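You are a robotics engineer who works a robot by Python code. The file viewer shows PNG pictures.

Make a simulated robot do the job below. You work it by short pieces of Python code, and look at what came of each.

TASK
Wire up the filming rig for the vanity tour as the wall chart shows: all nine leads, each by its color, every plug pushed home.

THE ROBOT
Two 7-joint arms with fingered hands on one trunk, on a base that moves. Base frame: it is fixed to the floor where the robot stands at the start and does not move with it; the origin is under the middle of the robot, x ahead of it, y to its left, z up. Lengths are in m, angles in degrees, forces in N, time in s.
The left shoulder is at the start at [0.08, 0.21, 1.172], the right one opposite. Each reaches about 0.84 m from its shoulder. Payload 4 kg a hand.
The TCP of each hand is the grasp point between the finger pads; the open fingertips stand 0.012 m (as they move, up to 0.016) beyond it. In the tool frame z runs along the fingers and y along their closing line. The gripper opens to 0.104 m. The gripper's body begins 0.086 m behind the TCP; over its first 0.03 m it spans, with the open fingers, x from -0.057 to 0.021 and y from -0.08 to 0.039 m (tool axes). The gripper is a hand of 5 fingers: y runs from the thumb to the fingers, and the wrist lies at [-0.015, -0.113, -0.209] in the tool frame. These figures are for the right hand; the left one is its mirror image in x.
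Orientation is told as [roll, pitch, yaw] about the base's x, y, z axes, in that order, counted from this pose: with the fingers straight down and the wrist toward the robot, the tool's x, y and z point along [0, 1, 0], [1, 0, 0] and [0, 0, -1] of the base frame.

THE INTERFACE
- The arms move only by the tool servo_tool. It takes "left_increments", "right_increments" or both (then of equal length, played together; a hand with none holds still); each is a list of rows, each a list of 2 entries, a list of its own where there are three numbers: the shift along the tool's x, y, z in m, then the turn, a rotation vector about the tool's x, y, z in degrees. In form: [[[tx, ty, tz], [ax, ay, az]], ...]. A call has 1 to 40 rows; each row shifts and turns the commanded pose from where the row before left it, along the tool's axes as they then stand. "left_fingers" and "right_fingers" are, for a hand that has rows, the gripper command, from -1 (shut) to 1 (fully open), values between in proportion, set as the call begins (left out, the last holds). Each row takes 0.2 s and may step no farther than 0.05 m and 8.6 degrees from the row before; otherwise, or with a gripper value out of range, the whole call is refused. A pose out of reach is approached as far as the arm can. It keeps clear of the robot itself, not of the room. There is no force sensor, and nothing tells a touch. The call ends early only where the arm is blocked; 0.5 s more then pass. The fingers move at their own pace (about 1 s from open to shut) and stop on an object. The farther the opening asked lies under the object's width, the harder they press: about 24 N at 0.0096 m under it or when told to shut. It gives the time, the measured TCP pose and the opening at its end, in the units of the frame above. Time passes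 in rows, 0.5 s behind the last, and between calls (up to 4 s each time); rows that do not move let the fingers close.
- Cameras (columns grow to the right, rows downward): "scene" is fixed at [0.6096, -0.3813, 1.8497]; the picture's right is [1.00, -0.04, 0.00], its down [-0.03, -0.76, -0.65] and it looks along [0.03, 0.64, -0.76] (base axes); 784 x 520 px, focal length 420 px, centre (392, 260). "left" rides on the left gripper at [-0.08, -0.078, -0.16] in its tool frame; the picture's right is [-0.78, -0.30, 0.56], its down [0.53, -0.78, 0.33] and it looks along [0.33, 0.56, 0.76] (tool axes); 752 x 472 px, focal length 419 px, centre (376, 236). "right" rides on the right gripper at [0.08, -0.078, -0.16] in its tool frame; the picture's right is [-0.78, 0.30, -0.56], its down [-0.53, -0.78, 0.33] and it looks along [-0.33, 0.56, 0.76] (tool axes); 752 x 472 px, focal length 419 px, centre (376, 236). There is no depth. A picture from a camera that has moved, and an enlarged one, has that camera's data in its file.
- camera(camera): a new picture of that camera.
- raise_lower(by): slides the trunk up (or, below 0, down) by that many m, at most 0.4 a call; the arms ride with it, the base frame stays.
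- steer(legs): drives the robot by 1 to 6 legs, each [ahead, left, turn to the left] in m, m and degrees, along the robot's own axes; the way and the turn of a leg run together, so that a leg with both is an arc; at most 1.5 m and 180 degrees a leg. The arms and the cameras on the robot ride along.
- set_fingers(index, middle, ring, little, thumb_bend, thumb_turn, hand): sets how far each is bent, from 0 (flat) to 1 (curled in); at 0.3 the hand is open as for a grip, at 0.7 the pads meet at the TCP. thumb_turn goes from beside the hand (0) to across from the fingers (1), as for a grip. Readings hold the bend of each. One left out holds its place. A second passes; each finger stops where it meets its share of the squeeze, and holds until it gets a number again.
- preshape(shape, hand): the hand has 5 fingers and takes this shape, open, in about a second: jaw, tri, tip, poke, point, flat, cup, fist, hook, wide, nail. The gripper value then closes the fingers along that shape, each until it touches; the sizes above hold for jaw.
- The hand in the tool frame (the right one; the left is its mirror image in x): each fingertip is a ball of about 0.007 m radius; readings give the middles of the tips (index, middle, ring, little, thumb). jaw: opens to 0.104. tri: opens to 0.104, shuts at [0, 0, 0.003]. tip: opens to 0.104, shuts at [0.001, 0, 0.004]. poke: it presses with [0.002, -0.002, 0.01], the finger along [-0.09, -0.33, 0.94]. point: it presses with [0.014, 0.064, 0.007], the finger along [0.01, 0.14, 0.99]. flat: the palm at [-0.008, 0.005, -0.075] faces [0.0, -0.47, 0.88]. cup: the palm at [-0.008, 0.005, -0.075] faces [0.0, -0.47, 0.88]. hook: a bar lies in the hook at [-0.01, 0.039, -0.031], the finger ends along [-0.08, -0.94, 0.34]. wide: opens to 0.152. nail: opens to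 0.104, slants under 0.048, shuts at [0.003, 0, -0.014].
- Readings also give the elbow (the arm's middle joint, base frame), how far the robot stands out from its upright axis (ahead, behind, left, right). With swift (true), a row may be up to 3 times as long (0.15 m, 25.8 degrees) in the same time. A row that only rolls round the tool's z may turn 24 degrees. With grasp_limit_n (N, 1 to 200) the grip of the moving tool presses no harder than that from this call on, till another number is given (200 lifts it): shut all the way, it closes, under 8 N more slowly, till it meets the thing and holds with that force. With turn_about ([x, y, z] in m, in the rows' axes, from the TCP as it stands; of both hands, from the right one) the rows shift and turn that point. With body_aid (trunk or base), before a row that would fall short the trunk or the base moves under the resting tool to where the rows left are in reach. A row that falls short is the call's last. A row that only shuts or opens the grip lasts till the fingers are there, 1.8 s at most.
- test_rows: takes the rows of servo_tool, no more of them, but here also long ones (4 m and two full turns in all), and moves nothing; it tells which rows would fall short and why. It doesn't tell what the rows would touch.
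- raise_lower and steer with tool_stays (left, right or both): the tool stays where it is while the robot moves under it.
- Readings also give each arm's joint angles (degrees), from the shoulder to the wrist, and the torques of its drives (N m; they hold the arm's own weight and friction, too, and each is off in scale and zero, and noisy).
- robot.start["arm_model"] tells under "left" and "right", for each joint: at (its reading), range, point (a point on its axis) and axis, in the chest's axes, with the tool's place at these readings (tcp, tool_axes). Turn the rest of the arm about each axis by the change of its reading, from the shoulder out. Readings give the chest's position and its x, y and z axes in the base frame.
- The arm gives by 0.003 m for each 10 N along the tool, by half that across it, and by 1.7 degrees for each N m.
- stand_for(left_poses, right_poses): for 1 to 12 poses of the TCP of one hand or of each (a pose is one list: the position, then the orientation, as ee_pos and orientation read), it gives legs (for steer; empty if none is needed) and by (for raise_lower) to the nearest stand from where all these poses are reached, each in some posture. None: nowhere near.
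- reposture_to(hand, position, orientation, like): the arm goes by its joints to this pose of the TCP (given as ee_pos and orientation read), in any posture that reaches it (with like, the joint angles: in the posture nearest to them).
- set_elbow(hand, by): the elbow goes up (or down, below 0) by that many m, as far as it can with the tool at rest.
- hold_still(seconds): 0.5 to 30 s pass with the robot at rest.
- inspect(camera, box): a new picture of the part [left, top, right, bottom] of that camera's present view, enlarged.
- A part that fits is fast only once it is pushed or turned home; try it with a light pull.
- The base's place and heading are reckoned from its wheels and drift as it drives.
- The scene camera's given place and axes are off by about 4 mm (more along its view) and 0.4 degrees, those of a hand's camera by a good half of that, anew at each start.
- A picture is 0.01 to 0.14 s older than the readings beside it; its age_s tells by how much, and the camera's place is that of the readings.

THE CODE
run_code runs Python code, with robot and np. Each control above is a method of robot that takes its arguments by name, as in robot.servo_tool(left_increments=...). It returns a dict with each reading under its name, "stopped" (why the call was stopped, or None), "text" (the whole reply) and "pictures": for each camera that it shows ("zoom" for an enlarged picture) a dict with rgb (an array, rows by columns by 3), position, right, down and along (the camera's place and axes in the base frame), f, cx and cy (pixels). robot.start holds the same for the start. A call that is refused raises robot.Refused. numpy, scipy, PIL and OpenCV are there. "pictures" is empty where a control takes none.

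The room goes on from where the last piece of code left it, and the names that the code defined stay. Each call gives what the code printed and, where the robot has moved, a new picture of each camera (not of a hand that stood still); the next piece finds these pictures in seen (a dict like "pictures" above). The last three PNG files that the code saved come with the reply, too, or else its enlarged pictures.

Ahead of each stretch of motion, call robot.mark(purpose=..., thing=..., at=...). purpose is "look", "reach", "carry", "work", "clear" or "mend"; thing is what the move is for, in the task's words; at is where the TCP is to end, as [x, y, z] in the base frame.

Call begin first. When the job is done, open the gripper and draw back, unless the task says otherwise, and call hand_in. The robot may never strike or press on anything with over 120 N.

Request:
begin()

```text
The code runs in /workdir/runs/start0.
clock: 0.0
left_ee_pos: [0.4459, 0.2198, 0.9524]
left_orientation: [0.0, 0.0, -0.1]
left_width: 0.1036
left_shape: jaw
left_bend: [0.3, 0.3, 0.3, 0.3, 0.3, 0.97]
left_fingertips: [[-0.0061, 0.0581, 0.0031], [0.0108, 0.0586, 0.0044], [0.0283, 0.0597, 0.0004], [0.0427, 0.0565, -0.019], [-0.0004, -0.0594, 0.0023]]
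left_joint angles: [3.7, 26.3, 2.1, 123.0, 2.9, -112.4, -4.0]
left_joint torques: [0.09, 8.88, -0.64, 2.87, -0.12, 0.98, -0.02]
left_elbow: [0.1945, 0.2202, 0.8934]
right_ee_pos: [0.5003, -0.2522, 0.9974]
right_orientation: [0.0, 0.0, 0.0]
right_width: 0.1038
right_shape: jaw
right_bend: [0.3, 0.3, 0.3, 0.3, 0.3, 0.97]
right_fingertips: [[0.0062, 0.0575, 0.003], [-0.0114, 0.0592, 0.004], [-0.0284, 0.059, 0.0001], [-0.043, 0.0563, -0.0199], [-0.0009, -0.0591, 0.0019]]
right_joint angles: [5.1, 41.7, 6.8, 110.0, 2.7, -115.1, -9.7]
right_joint torques: [-0.22, 7.3, 0.14, 2.15, 0.18, 1.01, 0.06]
right_elbow: [0.2628, -0.2225, 0.9363]
trunk travel left (down, up): [-0.547, 0.293]
robot x, y, heading: [-0.0006, 0.0005, -0.1]
stands out: [0.576, 0.27, 0.282, 0.315]
chest position: [0.0014, 0.0006, 1.1732]
chest axes: [[1.0, 0.0, -0.0024], [0.0, 1.0, 0.0001], [0.0024, -0.0001, 1.0]]
at 0 s; pictures: scene, right, left
```

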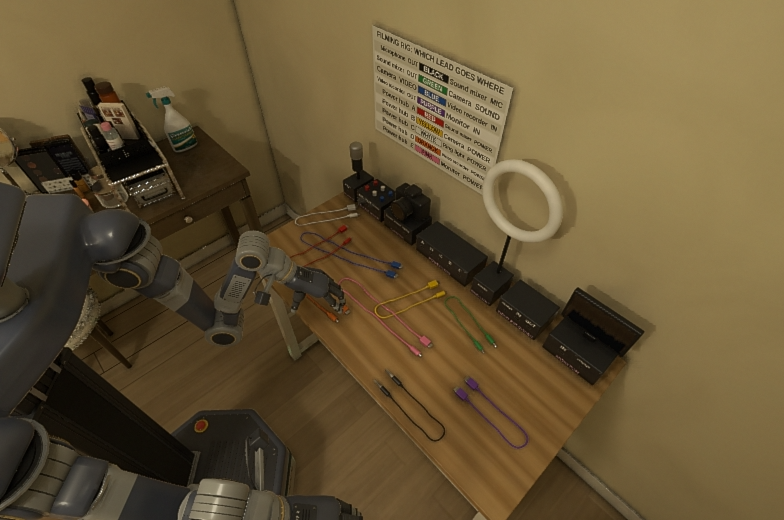

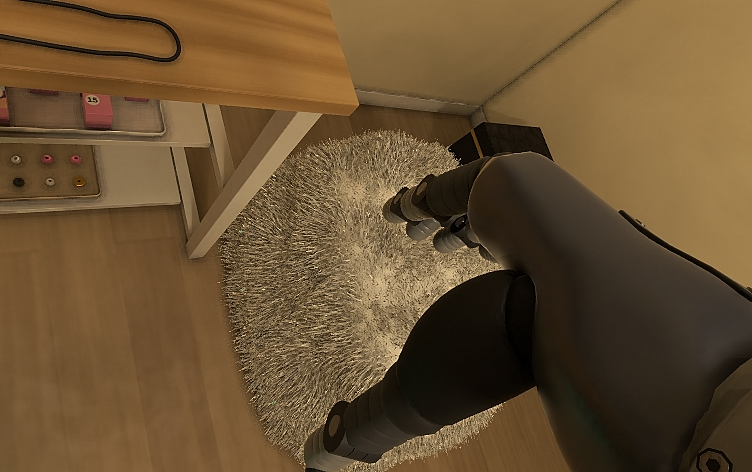

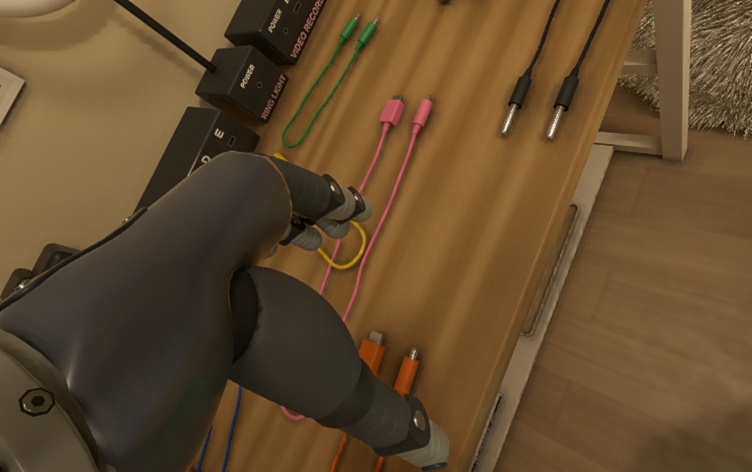

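```python
from PIL import Image
import cv2
print(robot.start.keys())
print(robot.start['arm_model'])
for k,v in robot.start['pictures'].items():
    print(k, {a:b for a,b in v.items() if a!='rgb'})
r=robot.inspect(camera='scene', box=[360,15,530,195])
r=robot.inspect(camera='scene', box=[330,135,500,285])
r=robot.inspect(camera='scene', box=[460,245,650,395])
```

```text
dict_keys(['stopped', 'text', 'clock', 'left_ee_pos', 'left_orientation', 'left_width', 'left_shape', 'left_bend', 'left_fingertips', 'left_joint angles', 'left_joint torques', 'left_elbow', 'right_ee_pos', 'right_orientation', 'right_width', 'right_shape', 'right_bend', 'right_fingertips', 'right_joint angles', 'right_joint torques', 'right_elbow', 'trunk travel left (down, up)', 'robot x, y, heading', 'stands out', 'chest position', 'chest axes', 'pictures', 'arm_model'])
{'left': {'at': [3.72, 26.35, 2.12, 123.01, 2.86, -112.4, -3.97], 'range': [[-107.0, 107.0], [-66.0, 124.0], [-147.0, 147.0], [2.0, 147.0], [-164.0, 164.0], [-115.0, 115.0], [-172.0, 172.0]], 'point': [[0.077, 0.2101, 0.0703], [0.0771, 0.2101, 0.0003], [0.1172, 0.2127, -0.0803], [0.1929, 0.2168, -0.2771], [0.2241, 0.2214, -0.1843], [0.3269, 0.2345, -0.0086], [0.3692, 0.2345, -0.0643]], 'axis': [[-0.0024, 0.0001, 1.0], [0.0648, -0.9979, 0.0002], [-0.4451, -0.0287, 0.895], [0.0978, -0.9951, 0.0167], [-0.504, -0.064, -0.8613], [0.0549, -0.9976, 0.042], [-0.6049, 0.0003, 0.7963]], 'slides': [False, False, False, False, False, False, False], 'tcp': [0.4412, 0.2194, -0.2174], 'tool_axes': [[0.0002, 1.0, -0.0002], [1.0, -0.0002, 0.0039], [0.0039, -0.0002, -1.0]]}, 'right': {'at': [5.09, 41.72, 6.85, 110.03, 2.73, -115.09, -9.74], 'range': [[-107.0, 107.0], [-66.0, 124.0], [-147.0, 147.0], [2.0, 147.0], [-164.0, 164.0], [-115.0, 115.0], [-172.0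, 172.0]], 'point': [[0.077, -0.2099, 0.0703], [0.0771, -0.2099, 0.0003], [0.137, -0.2153, -0.0667], [0.262, -0.224, -0.2364], [0.2882, -0.2363, -0.1427], [0.3809, -0.2675, 0.0364], [0.4232, -0.2676, -0.0194]], 'axis': [[0.0024, -0.0001, -1.0], [-0.0888, -0.9961, -0.0002], [0.6647, -0.0591, -0.7448], [-0.1766, -0.981, -0.0797], [0.4543, -0.1531, 0.8776], [-0.1349, -0.9856, -0.1021], [0.6048, -0.0002, -0.7964]], 'slides': [False, False, False, False, False, False, False], 'tcp': [0.4951, -0.2526, -0.1724], 'tool_axes': [[0.0001, 1.0, -0.0002], [1.0, -0.0001, 0.0038], [0.0038, -0.0002, -1.0]]}}
scene {'position': array([ 0.6096, -0.3813,  1.8497]), 'right': array([ 0.9992, -0.0406,  0.    ]), 'down': array([-0.031 , -0.7632, -0.6454]), 'along': array([ 0.0262,  0.6449, -0.7638]), 'f': 419.7, 'cx': 392.0, 'cy': 260.0, 'age_s': 0.083}
right {'position': array([ 0.4229, -0.1713,  1.1566]), 'right': array([ 0.2973, -0.7763,  0.5558]), 'down': array([-0.7769, -0.5351, -0.3318]), 'along': array([ 0.5551, -0.3331, -0.7622]), 'f': 419.0, 'cx': 376.0, 'cy': 236.0, 'age_s': 0.02}
left {'position': array([0.3677, 0.1386, 1.1119]), 'right': array([-0.2958, -0.7762, -0.5568]), 'down': array([-0.7769,  0.5347, -0.3325]), 'along': array([ 0.5558,  0.3342, -0.7612]), 'f': 419.0, 'cx': 376.0, 'cy': 236.0, 'age_s': 0.036}
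at 0 s; pictures: 002_zoom.png, 003_zoom.png, 004_zoom.png
```

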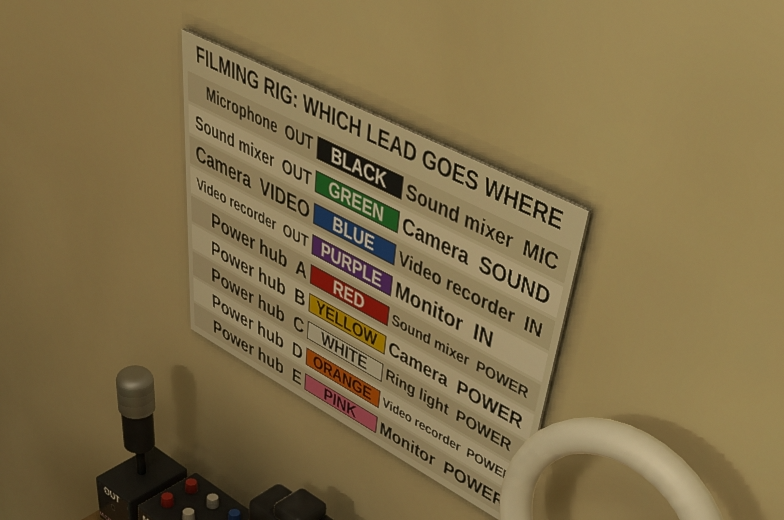

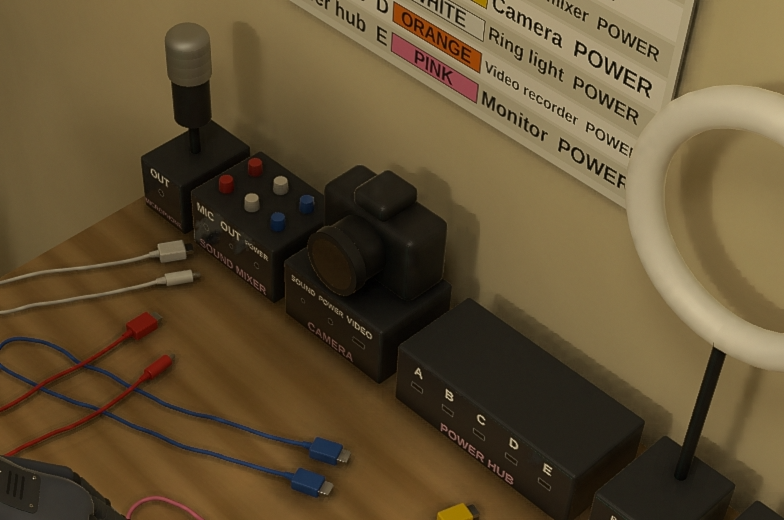

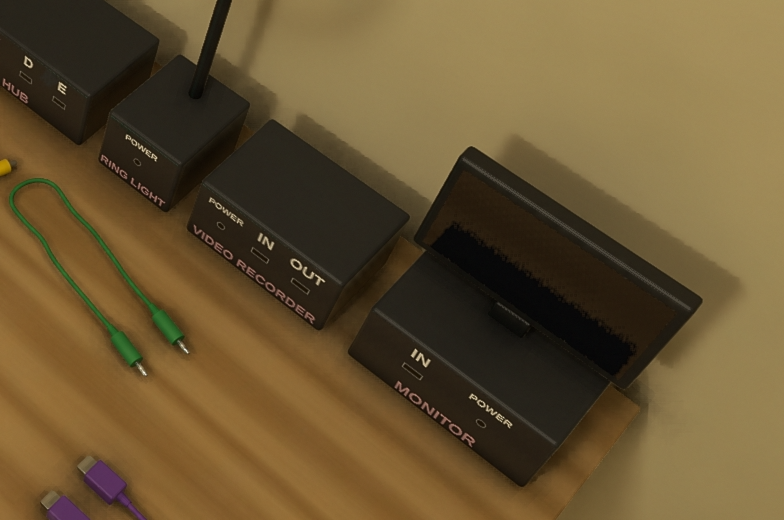

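```python
r1=robot.inspect(camera='scene', box=[270,190,420,290])
r2=robot.inspect(camera='scene', box=[360,260,510,370])
r3=robot.inspect(camera='scene', box=[360,350,550,470])
```

```text
at 0 s; pictures: 005_zoom.png, 006_zoom.png, 007_zoom.png
```

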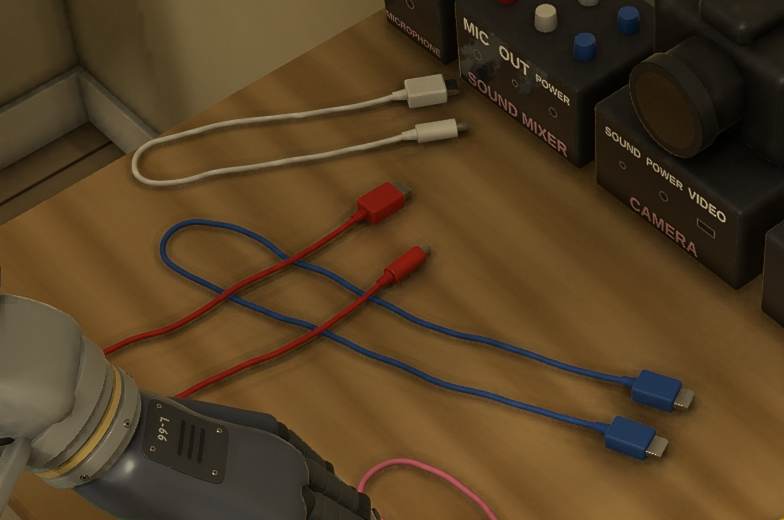

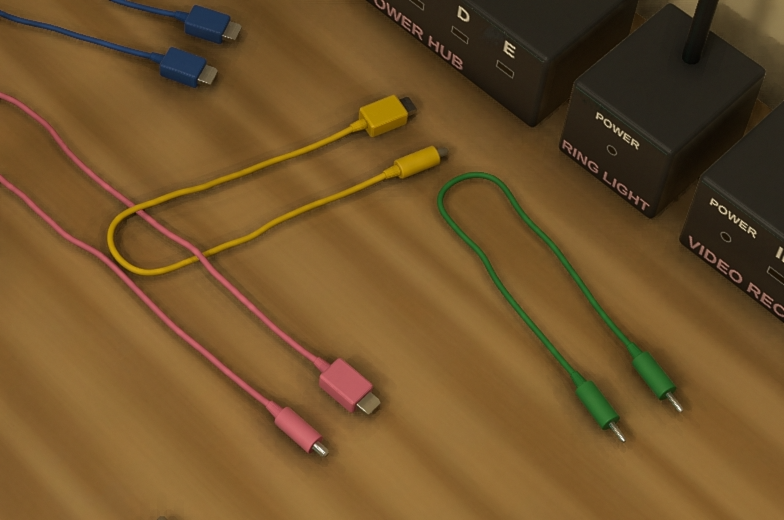

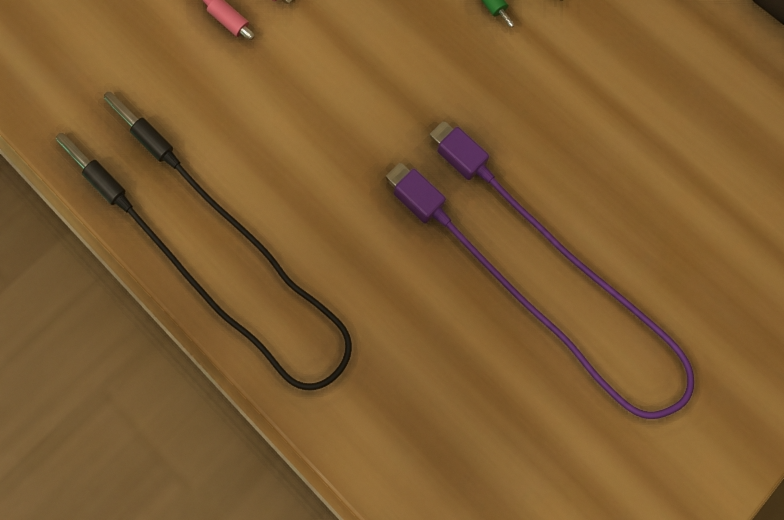

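```python
r4=robot.inspect(camera='left', box=[300,0,600,190])
r5=robot.inspect(camera='left', box=[260,290,560,472])
r6=robot.inspect(camera='scene', box=[250,220,400,340])
```

```text
at 0 s; pictures: 008_zoom.png, 009_zoom.png, 010_zoom.png
```

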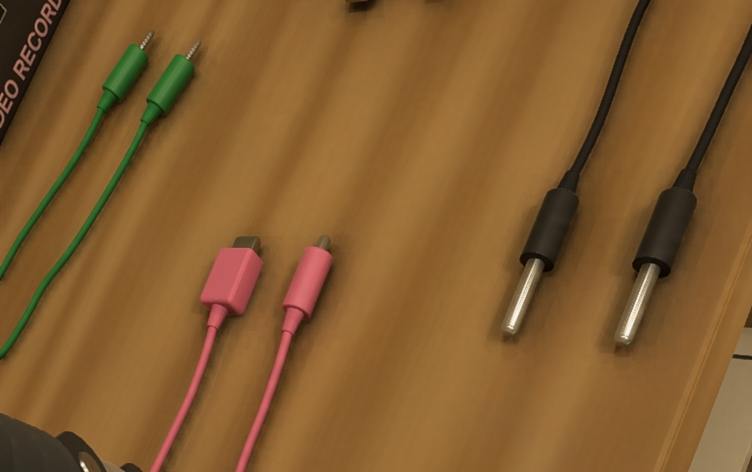

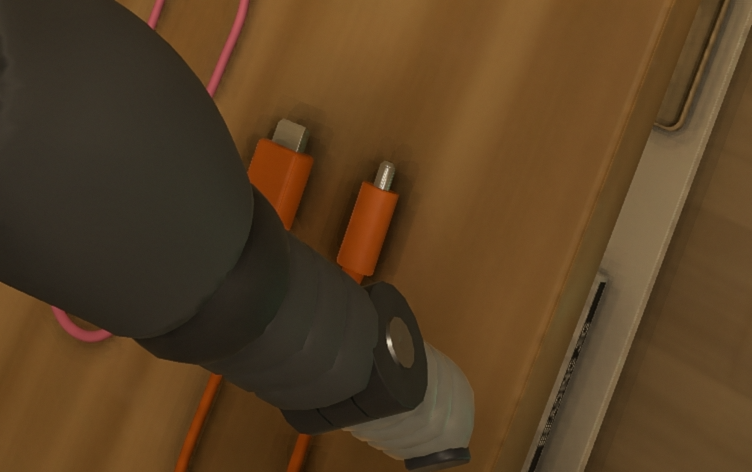

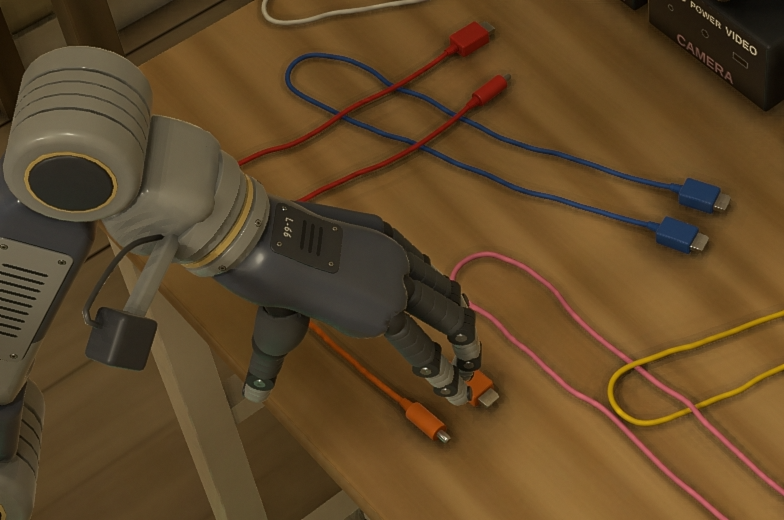

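```python
import numpy as np
np.set_printoptions(precision=4, suppress=True, linewidth=150)
def Z(r): return r['pictures']['zoom']
def ray(p,u,v):
    d=np.array(p['along'])+np.array(p['right'])*(u-p['cx'])/p['f']+np.array(p['down'])*(v-p['cy'])/p['f']
    return np.array(p['position'],float), d/np.linalg.norm(d)
def tri(*obs):
    A=np.zeros((3,3));b=np.zeros(3);R=[]
    for p,u,v in obs:
        o,d=ray(p,u,v);M=np.eye(3)-np.outer(d,d);A+=M;b+=M@o;R.append((o,M))
    x=np.linalg.solve(A,b)
    return x,[float(np.linalg.norm(M@(x-o))) for o,M in R]
def onz(p,u,v,z):
    o,d=ray(p,u,v);return o+d*(z-o[2])/d[2]
def proj(p,X):
    X=np.array(X,float)-np.array(p['position']);z=X@np.array(p['along'])
    return np.array([p['cx']+p['f']*(X@np.array(p['right']))/z,p['cy']+p['f']*(X@np.array(p['down']))/z]).T
for r in (r1,r2,r3,r4,r5,r6): print({a:b for a,b in Z(r).items() if a!='rgb'})
print(tri((Z(r4),510,333),(Z(r3),107,95)))
print(tri((Z(r4),623,343),(Z(r3),59,137)))
print(tri((Z(r4),324,239),(Z(r2),326,453)))
print(tri((Z(r4),151,33),(Z(r2),681,410)))
print(tri((Z(r4),197,42),(Z(r2),624,440)))
print(tri((Z(r5),388,164),(Z(r6),449,440)))
```

```text
{'position': array([ 0.6096, -0.3813,  1.8497]), 'right': array([ 0.9992, -0.0406,  0.    ]), 'down': array([-0.031 , -0.7632, -0.6454]), 'along': array([ 0.0262,  0.6449, -0.7638]), 'f': 2182.7, 'cx': 636.4, 'cy': 364.0, 'age_s': 0.083}
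{'position': array([ 0.6096, -0.3813,  1.8497]), 'right': array([ 0.9992, -0.0406,  0.    ]), 'down': array([-0.031 , -0.7632, -0.6454]), 'along': array([ 0.0262,  0.6449, -0.7638]), 'f': 1984.3, 'cx': 188.7, 'cy': 0.0, 'age_s': 0.083}
{'position': array([ 0.6096, -0.3813,  1.8497]), 'right': array([ 0.9992, -0.0406,  0.    ]), 'down': array([-0.031 , -0.7632, -0.6454]), 'along': array([ 0.0262,  0.6449, -0.7638]), 'f': 1732.0, 'cx': 132.0, 'cy': -358.9, 'age_s': 0.083}
{'position': array([0.3677, 0.1386, 1.1119]), 'right': array([-0.2958, -0.7762, -0.5568]), 'down': array([-0.7769,  0.5347, -0.3325]), 'along': array([ 0.5558,  0.3342, -0.7612]), 'f': 1041.0, 'cx': 192.2, 'cy': 586.3, 'age_s': 0.036}
{'position': array([0.3677, 0.1386, 1.1119]), 'right': array([-0.2958, -0.7762, -0.5568]), 'down': array([-0.7769,  0.5347, -0.3325]), 'along': array([ 0.5558,  0.3342, -0.7612]), 'f': 1050.4, 'cx': 290.8, 'cy': -119.6, 'age_s': 0.036}
{'position': array([ 0.6096, -0.3813,  1.8497]), 'right': array([ 0.9992, -0.0406,  0.    ]), 'down': array([-0.031 , -0.7632, -0.6454]), 'along': array([ 0.0262,  0.6449, -0.7638]), 'f': 1818.9, 'cx': 682.3, 'cy': 173.3, 'age_s': 0.083}
(array([0.6143, 0.1254, 0.7905]), [0.001012743259608666, 0.0010127432596086876])
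(array([0.5828, 0.0981, 0.7903]), [0.001535051548200201, 0.0015350515482002154])
(array([0.7126, 0.1633, 0.7914]), [0.0010799499952196191, 0.0010799499952196907])
(array([0.9261, 0.1834, 0.7907]), [0.0013869336361983988, 0.0013869336361985115])
(array([0.8886, 0.1651, 0.7911]), [0.001444095916104542, 0.0014440959161045896])
(array([0.479 , 0.2803, 0.7957]), [0.0007346752816313101, 0.0007346752816314638])
at 0 s; pictures: none, as the robot has not moved
```

```python
def tiles(cam, box, w=130,h=86):
    out=[]
    l,t,r_,b=box
    nx=int(np.ceil((r_-l)/(w-6)));ny=int(np.ceil((b-t)/(h-6)))
    for j in range(ny):
        for i in range(nx):
            x0=int(l+(r_-l-w)*i/max(nx-1,1));y0=int(t+(b-t-h)*j/max(ny-1,1))
            out.append(Z(robot.inspect(camera=cam,box=[x0,y0,x0+w,y0+h])))
    return out
def warp(pics,origin,ex,ey,nx,ny,res):
    # image col -> ex, row -> ey
    gx,gy=np.meshgrid(np.arange(nx),np.arange(ny))
    P=np.array(origin)+gx[...,None]*res*np.array(ex)+gy[...,None]*res*np.array(ey)
    out=np.zeros((ny,nx,3),np.uint8);best=np.full((ny,nx),-1.0)
    for p in pics:
        X=P-np.array(p['position']);z=X@np.array(p['along'])
        u=p['cx']+p['f']*(X@np.array(p['right']))/z;v=p['cy']+p['f']*(X@np.array(p['down']))/z
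        H,W=p['rgb'].shape[:2]
        m=np.minimum(np.minimum(u,W-1-u),np.minimum(v,H-1-v));m[z<=0]=-2
        im=cv2.remap(p['rgb'],(u-0.5).astype(np.float32),(v-0.5).astype(np.float32),cv2.INTER_LINEAR)
        s=m>np.maximum(best,0);out[s]=im[s];best[s]=m[s]
    return out
S0=robot.start['pictures']['scene']
for uv in [(265,232),(490,519),(626,364),(340,196),(357,383),(400,427)]:
    print(uv,onz(S0,*uv,0.785))
T0=tiles('scene',[255,135,650,520])
print(len(T0))
im=warp(T0,[0.15,1.1,0.79],[1,0,0],[0,-1,0],1200,1350,0.001)
Image.fromarray(im).save('top.png')
```

```text
(265, 232) [0.2047 0.6647 0.785 ]
(490, 519) [ 0.8298 -0.2306  0.785 ]
(626, 364) [1.2731 0.1179 0.785 ]
(340, 196) [0.461  0.8449 0.785 ]
(357, 383) [0.5356 0.0931 0.785 ]
(400, 427) [ 0.6439 -0.0261  0.785 ]
20
at 0 s; pictures: top.png
```

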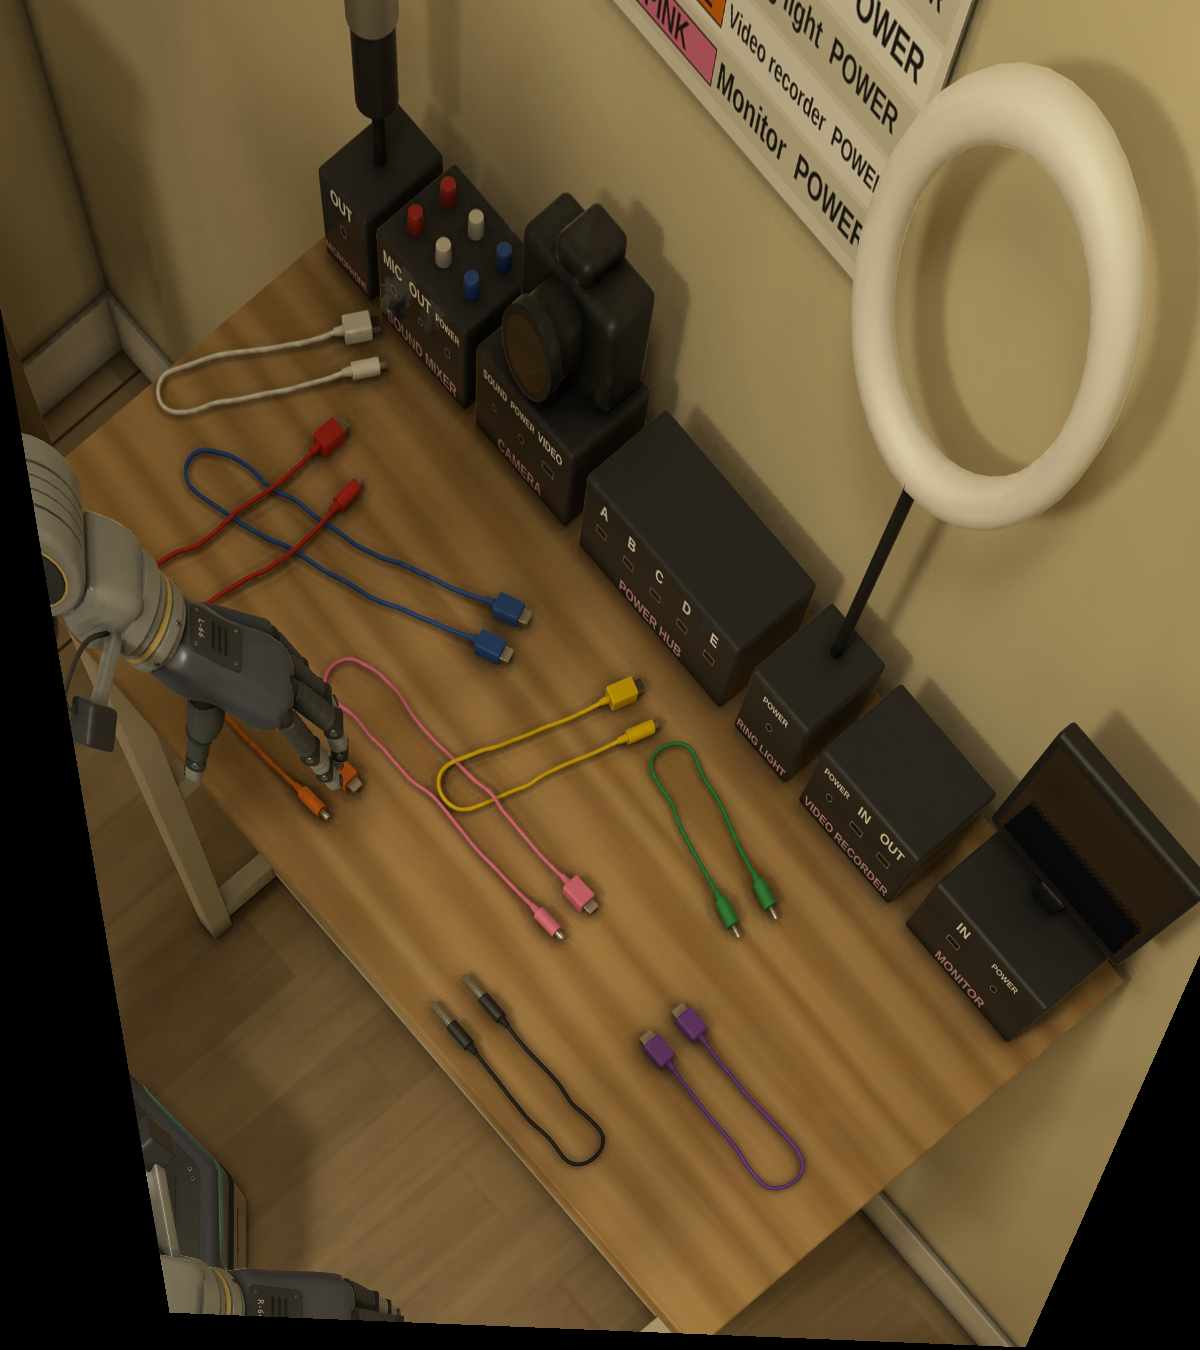

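```python
import time
def topxy(u,v,z=0.785):
    # px of top.png (plane 0.79) -> point on plane z
    P=np.array([0.15+u*0.001,1.1-v*0.001,0.79]);o=np.array(S0['position']);d=P-o
    return o+d*(z-o[2])/d[2]
pts=np.array([topxy(*q) for q in [(372,303),(466,406),(566,524),(723,706),(786,783),(892,903),(1010,1041),(325,248),(581,543),(728,717),(800,801),(906,925)]])
print(pts)
c=pts.mean(0);w,vv=np.linalg.eigh(np.cov((pts-c)[:,:2].T));n=vv[:,0]*np.sign(vv[0,0]);print(np.degrees(np.arctan2(n[1],n[0])),(pts-c)[:,:2]@n, c[:2]@n)
TH=np.arctan2(n[1],n[0]);U=np.array([np.cos(TH),np.sin(TH),0]);V=np.array([-np.sin(TH),np.cos(TH),0]);W=np.array([0,0,1.])
UF=c@U
print(pts@V)
im=warp(T0,UF*U+0.42*V+0.92*W,-V,-W,1400,300,0.0005)
im2=warp(T0,UF*U-0.2*V+0.92*W,-V,-W,1400,300,0.0005)
Image.fromarray(np.clip(np.vstack([im,im2])*1.8,0,255).astype(np.uint8)).save('front.png')
im=warp(T0,(UF+0.2)*U+0.45*V+0.79*W,-V,-U,1350,750,0.001)
Image.fromarray(im).save('top.png')
```

```text
[[0.5216 0.8026 0.785 ]
 [0.616  0.6991 0.785 ]
 [0.7165 0.5805 0.785 ]
 [0.8742 0.3977 0.785 ]
 [0.9375 0.3203 0.785 ]
 [1.044  0.1997 0.785 ]
 [1.1626 0.0611 0.785 ]
 [0.4744 0.8578 0.785 ]
 [0.7316 0.5614 0.785 ]
 [0.8793 0.3866 0.785 ]
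 [0.9516 0.3022 0.785 ]
 [1.0581 0.1776 0.785 ]]
40.69683298698427 [-0.0015  0.0026  0.0015  0.0018 -0.0006  0.0015  0.001  -0.0013  0.0005 -0.0016 -0.0017 -0.0022] 0.9202760206369173
[ 0.2684  0.1283 -0.0271 -0.2686 -0.3685 -0.5293 -0.7118  0.3411 -0.0514 -0.2802 -0.3914 -0.5553]
at 0 s; pictures: front.png, top.png
```

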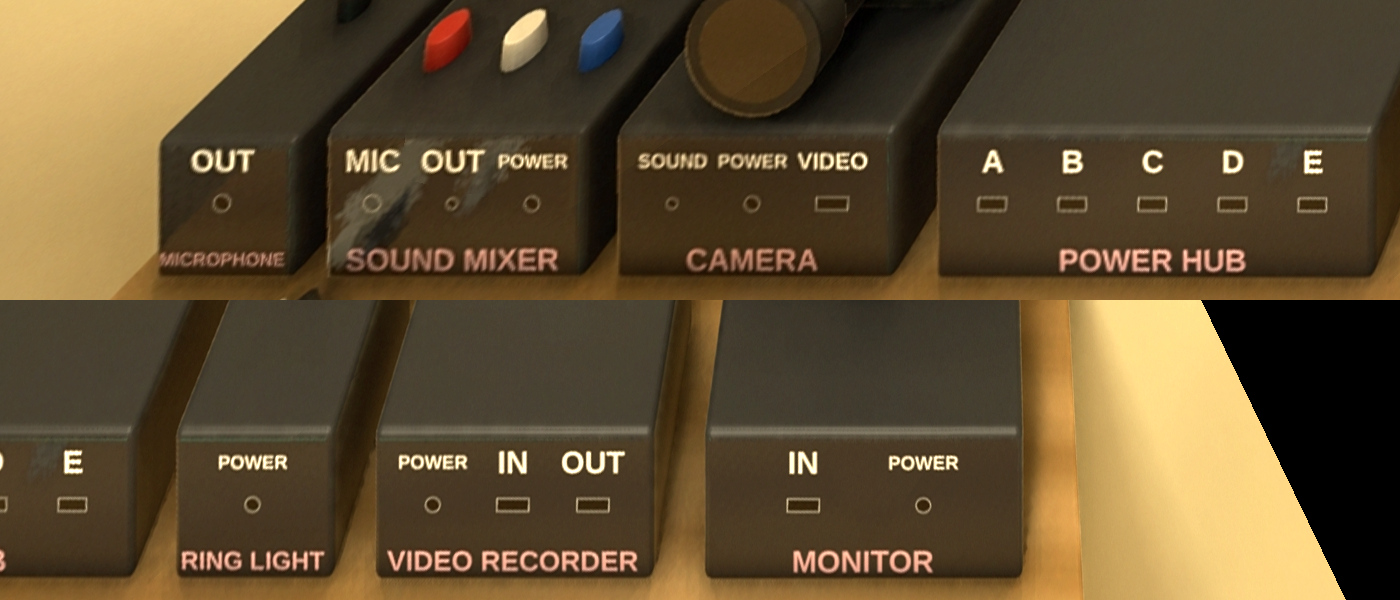

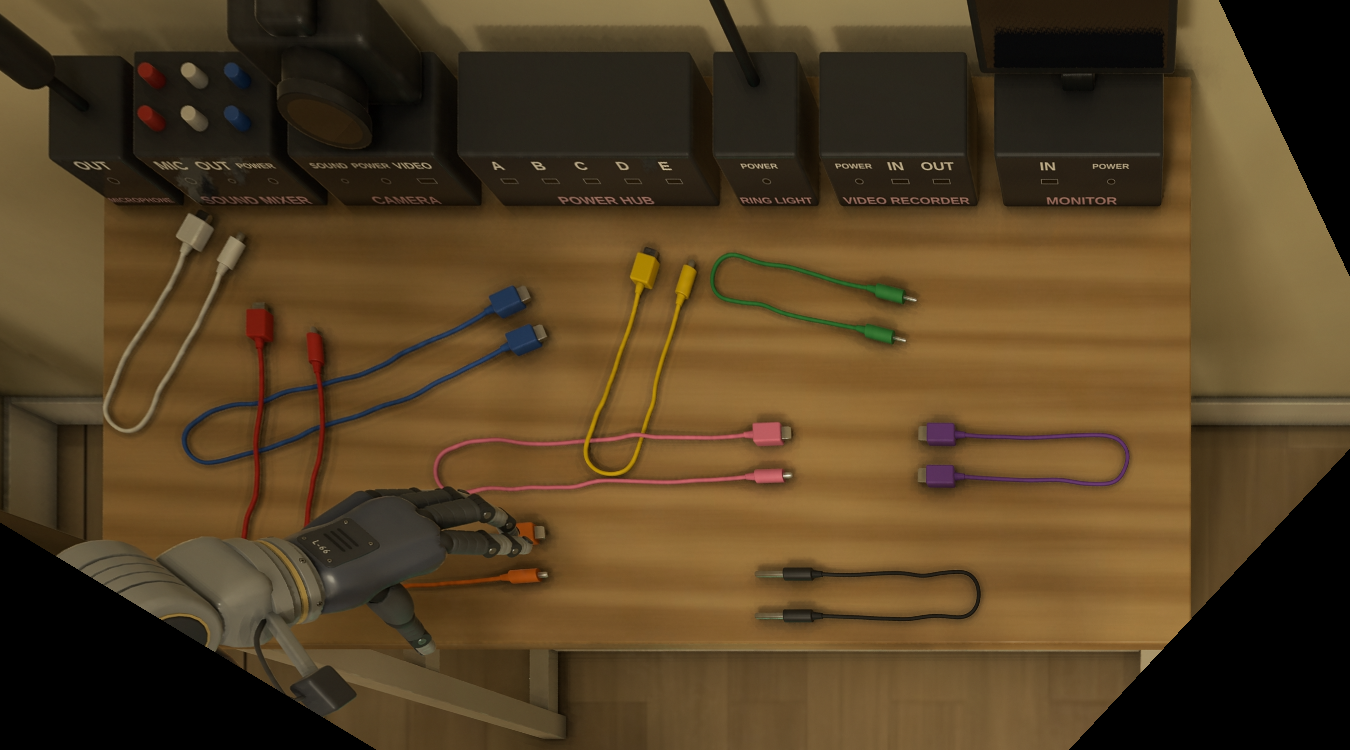

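```python
from scipy.spatial.transform import Rotation as Rot
D=np.stack([U,V,W],1)   # desk->base
def d2b(p): return D@np.array(p,float)
def b2d(p): return D.T@np.array(p,float)
im=warp([S0],d2b([1.2,1.3,0.0]),-V,-U,1250,1000,0.002)
im=im.copy()
for v in np.arange(-1.0,1.3,0.2):
    x=int((1.3-v)/0.002);cv2.line(im,(x,0),(x,999),(90,90,90),1);cv2.putText(im,'%.1f'%v,(x,12),0,0.45,(255,255,0),1)
for u in np.arange(-0.6,1.2,0.2):
    y=int((1.2-u)/0.002);cv2.line(im,(0,y),(1249,y),(90,90,90),1);cv2.putText(im,'%.1f'%u,(0,y),0,0.45,(255,255,0),1)
Image.fromarray(im).save('floor.png')
a=robot.inspect(camera='scene',box=[0,60,330,440])
Image.fromarray(np.clip(Z(a)['rgb']*1.6,0,255).astype(np.uint8)).save('left_side.png')
R0=robot.start['pictures']['right'];L0=robot.start['pictures']['left']
for uv in [(357,103),(195,257),(0,210),(215,147)]:
    print(uv,b2d(onz(R0,*uv,0.785)),b2d(onz(R0,*uv,0.0)))
print(robot.start['text'])
```

```text
(357, 103) [ 0.489  -0.7385  0.785 ] [ 1.0807 -1.4418  0.    ]
(195, 257) [ 0.3103 -0.5046  0.785 ] [ 0.5244 -0.7138  0.    ]
(0, 210) [ 0.3629 -0.3813  0.785 ] [ 0.6881 -0.3298  0.    ]
(215, 147) [ 0.4186 -0.5433  0.785 ] [ 0.8615 -0.834   0.    ]
clock: 0.0
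left_ee_pos: [0.4459, 0.2198, 0.9524]
left_orientation: [0.0, 0.0, -0.1]
left_width: 0.1036
left_shape: jaw
left_bend: [0.3, 0.3, 0.3, 0.3, 0.3, 0.97]
left_fingertips: [[-0.0061, 0.0581, 0.0031], [0.0108, 0.0586, 0.0044], [0.0283, 0.0597, 0.0004], [0.0427, 0.0565, -0.019], [-0.0004, -0.0594, 0.0023]]
left_joint angles: [3.7, 26.3, 2.1, 123.0, 2.9, -112.4, -4.0]
left_joint torques: [0.09, 8.88, -0.64, 2.87, -0.12, 0.98, -0.02]
left_elbow: [0.1945, 0.2202, 0.8934]
right_ee_pos: [0.5003, -0.2522, 0.9974]
right_orientation: [0.0, 0.0, 0.0]
right_width: 0.1038
right_shape: jaw
right_bend: [0.3, 0.3, 0.3, 0.3, 0.3, 0.97]
right_fingertips: [[0.0062, 0.0575, 0.003], [-0.0114, 0.0592, 0.004], [-0.0284, 0.059, 0.0001], [-0.043, 0.0563, -0.0199], [-0.0009, -0.0591, 0.0019]]
right_joint angles: [5.1, 41.7, 6.8, 110.0, 2.7, -115.1, -9.7]
right_joint torques: [-0.22, 7.3, 0.14, 2.15, 0.18, 1.01, 0.06]
right_elbow: [0.2628, -0.2225, 0.9363]
trunk travel left (down, up): [-0.547, 0.293]
robot x, y, heading: [-0.0006, 0.0005, -0.1]
stands out: [0.576, 0.27, 0.282, 0.315]
chest position: [0.0014, 0.0006, 1.1732]
chest axes: [[1.0, 0.0, -0.0024], [0.0, 1.0, 0.0001], [0.0024, -0.0001, 1.0]]
at 0 s; pictures: floor.png, left_side.png
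```

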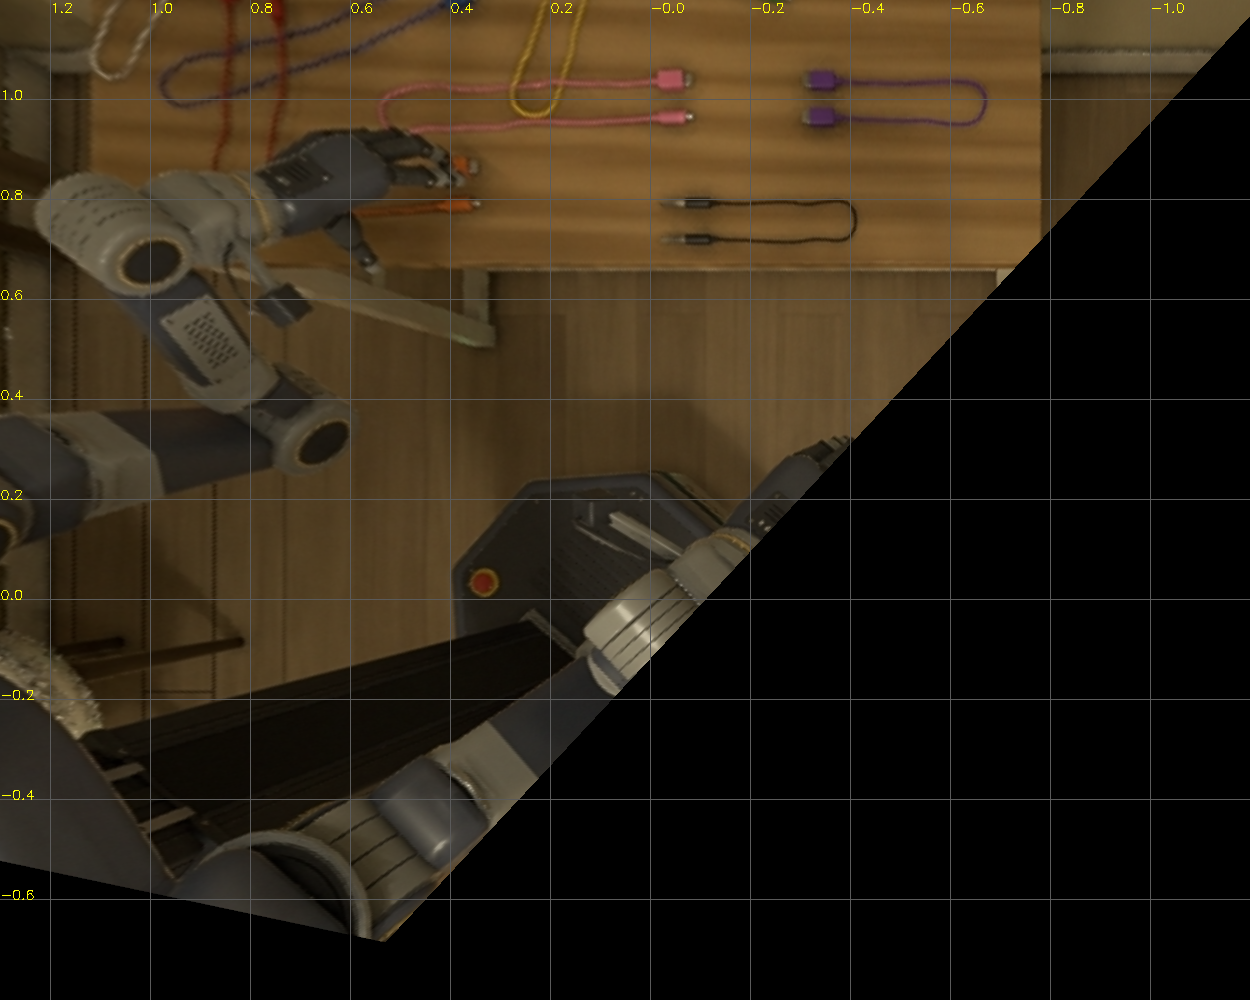

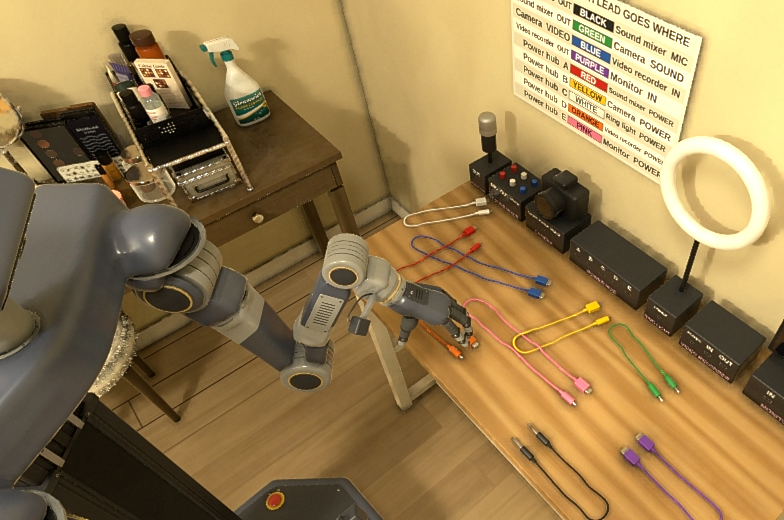

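```python
AM=robot.start['arm_model']
def rodr(a,t):
    K=np.array([[0,-a[2],a[1]],[a[2],0,-a[0]],[-a[1],a[0],0]]);return np.eye(3)+np.sin(t)*K+(1-np.cos(t))*K@K
class Arm:
    def __init__(s,h):
        m=AM[h];s.q0=np.radians(m['at']);s.P=np.array(m['point']);s.A=np.array(m['axis']);s.A/=np.linalg.norm(s.A,axis=1)[:,None]
        s.t=np.array(m['tcp']);s.R=Rot.from_matrix(np.array(m['tool_axes']).T).as_matrix();s.lim=np.radians(m['range'])
    def fk(s,q):
        R=np.eye(3);p=np.zeros(3);Ps=[];As=[]
        for i in range(7):
            Ps.append(R@s.P[i]+p);As.append(R@s.A[i])
            Ri=rodr(s.A[i],q[i]-s.q0[i]);p=p+R@(s.P[i]-Ri@s.P[i]);R=R@Ri
        return R@s.t+p,R@s.R,np.array(Ps),np.array(As)
    def ik(s,pt,Rt,q,n=80,null=0.0):
        q=np.array(q,float)
        for it in range(n):
            p,R,Ps,As=s.fk(q)
            e=np.r_[pt-p,0.3*Rot.from_matrix(Rt@R.T).as_rotvec()]
            if np.linalg.norm(e)<2e-4 and (null==0 or it>25): break
            J=np.vstack([np.cross(As,p-Ps).T,0.3*As.T])
            Jp=J.T@np.linalg.inv(J@J.T+1e-4*np.eye(6));dq=Jp@e
            if null and it<25:
                x=(q-s.lim.mean(1))/(np.diff(s.lim)[:,0]/2);dq+=(np.eye(7)-Jp@J)@(-null*x**3)
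            m=np.abs(dq).max()
            if m>0.3:dq*=0.3/m
            q=np.clip(q+dq,s.lim[:,0],s.lim[:,1])
        return q,np.linalg.norm(e)
ARM={h:Arm(h) for h in('left','right')}
RREF=np.array([[0,1,0],[1,0,0],[0,0,-1.]]).T
def ori2R(o): return Rot.from_euler('xyz',o,degrees=True).as_matrix()@RREF
def R2ori(R): return Rot.from_matrix(R@RREF.T).as_euler('xyz',degrees=True)
def Rz(a): return rodr(np.array([0,0,1.]),np.radians(a))
def Ry(a): return rodr(np.array([0,1.,0]),np.radians(a))
def Rx(a): return rodr(np.array([1.,0,0]),np.radians(a))
def graspR(h,pdir,tilt=0,opt='A'):
    # desk-frame tool axes; plug points at pdir deg (0 = to the wall, + = left); fingers lean forward by tilt
    sx=(1 if h=='right' else -1)*(1 if opt=='A' else -1)
    x=np.array([sx,0,0.]);z=np.array([0,0,-1.]);y=np.cross(z,x)
    return Rz(pdir)@Ry(-tilt)@np.stack([x,y,z],1)
def reach(h,stand,pd,Rd,seed=None):
    # stand=(U,V,heading in desk frame, chest z)
    Rc=Rz(stand[2]);pc=np.array([stand[0],stand[1],stand[3]])
    a=ARM[h];q,e=a.ik(Rc.T@(np.array(pd)-pc),Rc.T@Rd,a.q0 if seed is None else seed,null=0.3)
    Ps=a.fk(q)[2]
    return np.degrees(q).round(0),round(e,4),(Rc@Ps[3]+pc).round(2),(Rc@Ps[5]+pc).round(2)
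for h in ('right','left'):
  for opt in 'AB':
    for tilt in (0,30):
      for dv in (0.3,0.1,-0.1,-0.3):
        print(h,opt,tilt,dv,*reach(h,(0.2,0,0,1.2),[0.9,dv,0.818],graspR(h,0,tilt,opt)))
for uv in [(248,175),(196,128),(130,230)]: print(b2d(onz(S0,*uv,0.76)))
```

```text
right A 0 0.3 [-42. 121.   6.   2. -31. -74. 153.] 0.684 [ 0.47 -0.03  1.34] [0.66 0.13 1.52]
right A 0 0.1 [-32. 106.   6.   2. -36. -80. 139.] 0.5422 [ 0.53 -0.05  1.27] [0.76 0.09 1.38]
right A 0 -0.1 [-18.  92.   7.   2. -42. -80. 123.] 0.3492 [ 0.56 -0.11  1.19] [ 0.85 -0.02  1.23]
right A 0 -0.3 [ -1.  81.   7.   2. -46. -75. 105.] 0.235 [ 0.57 -0.2   1.14] [ 0.87 -0.2   1.12]
right A 30 0.3 [-54. 110.  -3.   2. -49. -68. 172.] 0.5868 [0.45 0.02 1.29] [0.61 0.24 1.42]
right A 30 0.1 [-40.  94.   1.   2. -50. -69. 166.] 0.3074 [ 0.51 -0.02  1.2 ] [0.74 0.17 1.25]
right A 30 -0.1 [-25.  62.  12.  14. -59. -73. 136.] 0.0 [ 0.51 -0.1   1.04] [0.78 0.01 0.99]
right A 30 -0.3 [-12.  48.  26.  41. -60. -61. 107.] 0.0 [ 0.48 -0.16  0.99] [ 0.78 -0.19  0.99]
right B 0 0.3 [-30.  95.   1.   2.  39. -48. -79.] 0.5692 [ 0.54 -0.06  1.21] [0.79 0.09 1.26]
right B 0 0.1 [-17.  94.   1.   2.  42. -56. -96.] 0.3904 [ 0.57 -0.12  1.2 ] [ 0.85 -0.04  1.25]
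right B 0 -0.1 [   0.   89.   -0.    2.   40.  -70. -106.] 0.3258 [ 0.58 -0.21  1.18] [ 0.88 -0.21  1.21]
right B 0 -0.3 [  18.  100.    1.    2.   36.  -73. -124.] 0.3552 [ 0.56 -0.3   1.23] [ 0.84 -0.39  1.31]
right B 30 0.3 [ -37.   92.    1.    2.   48.  -17. -104.] 0.2775 [ 0.52 -0.03  1.19] [0.75 0.15 1.23]
right B 30 0.1 [ -20.   69.   -9.    3.   49.  -40. -104.] 0.0 [ 0.54 -0.12  1.08] [ 0.81 -0.01  1.01]
right B 30 -0.1 [   5.   54.  -17.   32.   55.  -61. -109.] 0.0 [ 0.51 -0.24  1.01] [ 0.81 -0.21  1.01]
right B 30 -0.3 [  21.   71.    1.    2.   49.  -68. -140.] 0.0246 [ 0.54 -0.31  1.09] [ 0.81 -0.41  1.02]
left A 0 0.3 [ -1.  87.   5.   2. -45. -70. 109.] 0.1435 [0.58 0.2  1.16] [0.88 0.2  1.18]
left A 0 0.1 [-19.  92.   4.   2. -39. -80. 123.] 0.3506 [0.56 0.11 1.19] [0.84 0.02 1.23]
left A 0 -0.1 [-34. 106.   3.   2. -33. -79. 138.] 0.5435 [0.52 0.05 1.27] [ 0.75 -0.11  1.38]
left A 0 -0.3 [-44. 122.   2.   2. -28. -73. 151.] 0.683 [0.47 0.02 1.34] [ 0.64 -0.14  1.52]
left A 30 0.3 [-11.  48.  23.  41. -57. -62. 108.] 0.0 [0.48 0.16 0.99] [0.78 0.19 0.99]
left A 30 0.1 [-25.  62.   8.  14. -56. -73. 137.] 0.0 [0.51 0.1  1.04] [ 0.78 -0.01  0.99]
left A 30 -0.1 [-41.  94.  -4.   2. -46. -68. 165.] 0.3203 [0.5  0.01 1.2 ] [ 0.73 -0.18  1.26]
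left A 30 -0.3 [-56. 110.  -7.   2. -43. -67. 172.] 0.5829 [ 0.44 -0.03  1.29] [ 0.59 -0.25  1.42]
left B 0 0.3 [  17.   97.   -3.    2.   39.  -76. -123.] 0.4028 [0.56 0.3  1.22] [0.84 0.38 1.29]
left B 0 0.1 [  -1.   93.   -3.    2.   44.  -66. -110.] 0.2505 [0.58 0.21 1.2 ] [0.87 0.2  1.25]
left B 0 -0.1 [-18.  96.  -3.   2.  47. -55. -99.] 0.273 [0.56 0.12 1.21] [0.84 0.02 1.28]
left B 0 -0.3 [-32.  95.  -3.   2.  45. -48. -81.] 0.5685 [0.53 0.05 1.21] [ 0.78 -0.1   1.27]
left B 30 0.3 [  21.   71.   -1.    2.   50.  -68. -140.] 0.0252 [0.54 0.31 1.09] [0.81 0.41 1.02]
left B 30 0.1 [   6.   55.  -19.   32.   57.  -60. -109.] 0.0 [0.51 0.24 1.01] [0.81 0.21 1.01]
left B 30 -0.1 [ -20.   69.  -11.    3.   52.  -40. -104.] 0.0001 [0.54 0.12 1.08] [0.81 0.01 1.01]
left B 30 -0.3 [-37.  86.  -7.   2.  48. -21. -96.] 0.403 [0.52 0.03 1.16] [ 0.75 -0.15  1.17]
[0.7215 0.7232 0.76  ]
[0.7243 1.1907 0.76  ]
[0.2458 0.7372 0.76  ]
at 0 s; pictures: none, as the robot has not moved
```

```python
robot.mark(purpose='reach',thing='first plug (hand shaped to a fingertip pinch)',at=[0.4459,0.2198,0.9524])
r=robot.preshape(shape='tip',hand='left')
print(r['text'])
a=robot.inspect(camera='scene',box=[235,225,385,335])
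b=robot.inspect(camera='right',box=[0,60,330,280])
```

```text
clock: 0.9
left_ee_pos: [0.4459, 0.2197, 0.9523]
left_orientation: [0.0, 0.0, -0.1]
left_width: 0.1029
left_shape: tip
left_bend: [0.31, 0.9, 0.92, 0.92, 0.3, 0.97]
left_fingertips: [[-0.0008, 0.0583, 0.0029], [0.0094, -0.0042, -0.0419], [0.0245, -0.0077, -0.0503], [0.0373, -0.0082, -0.0562], [-0.0004, -0.0594, 0.0023]]
left_joint angles: [3.7, 26.4, 2.1, 123.0, 2.8, -112.4, -3.9]
left_joint torques: [0.11, 8.78, -0.47, 2.79, -0.11, 0.98, -0.05]
left_elbow: [0.1945, 0.2202, 0.8934]
right_ee_pos: [0.5003, -0.2522, 0.9978]
right_orientation: [0.0, 0.0, 0.0]
right_width: 0.1038
right_shape: jaw
right_bend: [0.3, 0.3, 0.3, 0.3, 0.3, 0.97]
right_fingertips: [[0.0062, 0.0575, 0.003], [-0.0114, 0.0592, 0.004], [-0.0284, 0.059, 0.0001], [-0.043, 0.0563, -0.0199], [-0.0009, -0.0591, 0.0019]]
right_joint angles: [5.1, 41.8, 6.8, 110.0, 2.7, -115.2, -9.7]
right_joint torques: [-0.24, 7.26, 0.13, 2.18, 0.18, 1.02, 0.07]
right_elbow: [0.263, -0.2229, 0.9373]
trunk travel left (down, up): [-0.547, 0.293]
robot x, y, heading: [-0.0006, 0.0005, -0.1]
stands out: [0.576, 0.27, 0.282, 0.315]
chest position: [0.0013, 0.0006, 1.1732]
chest axes: [[1.0, 0.0, -0.0024], [0.0, 1.0, 0.0001], [0.0024, -0.0001, 1.0]]
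at 1 s; pictures: scene, 033_zoom.png, 034_zoom.png
```

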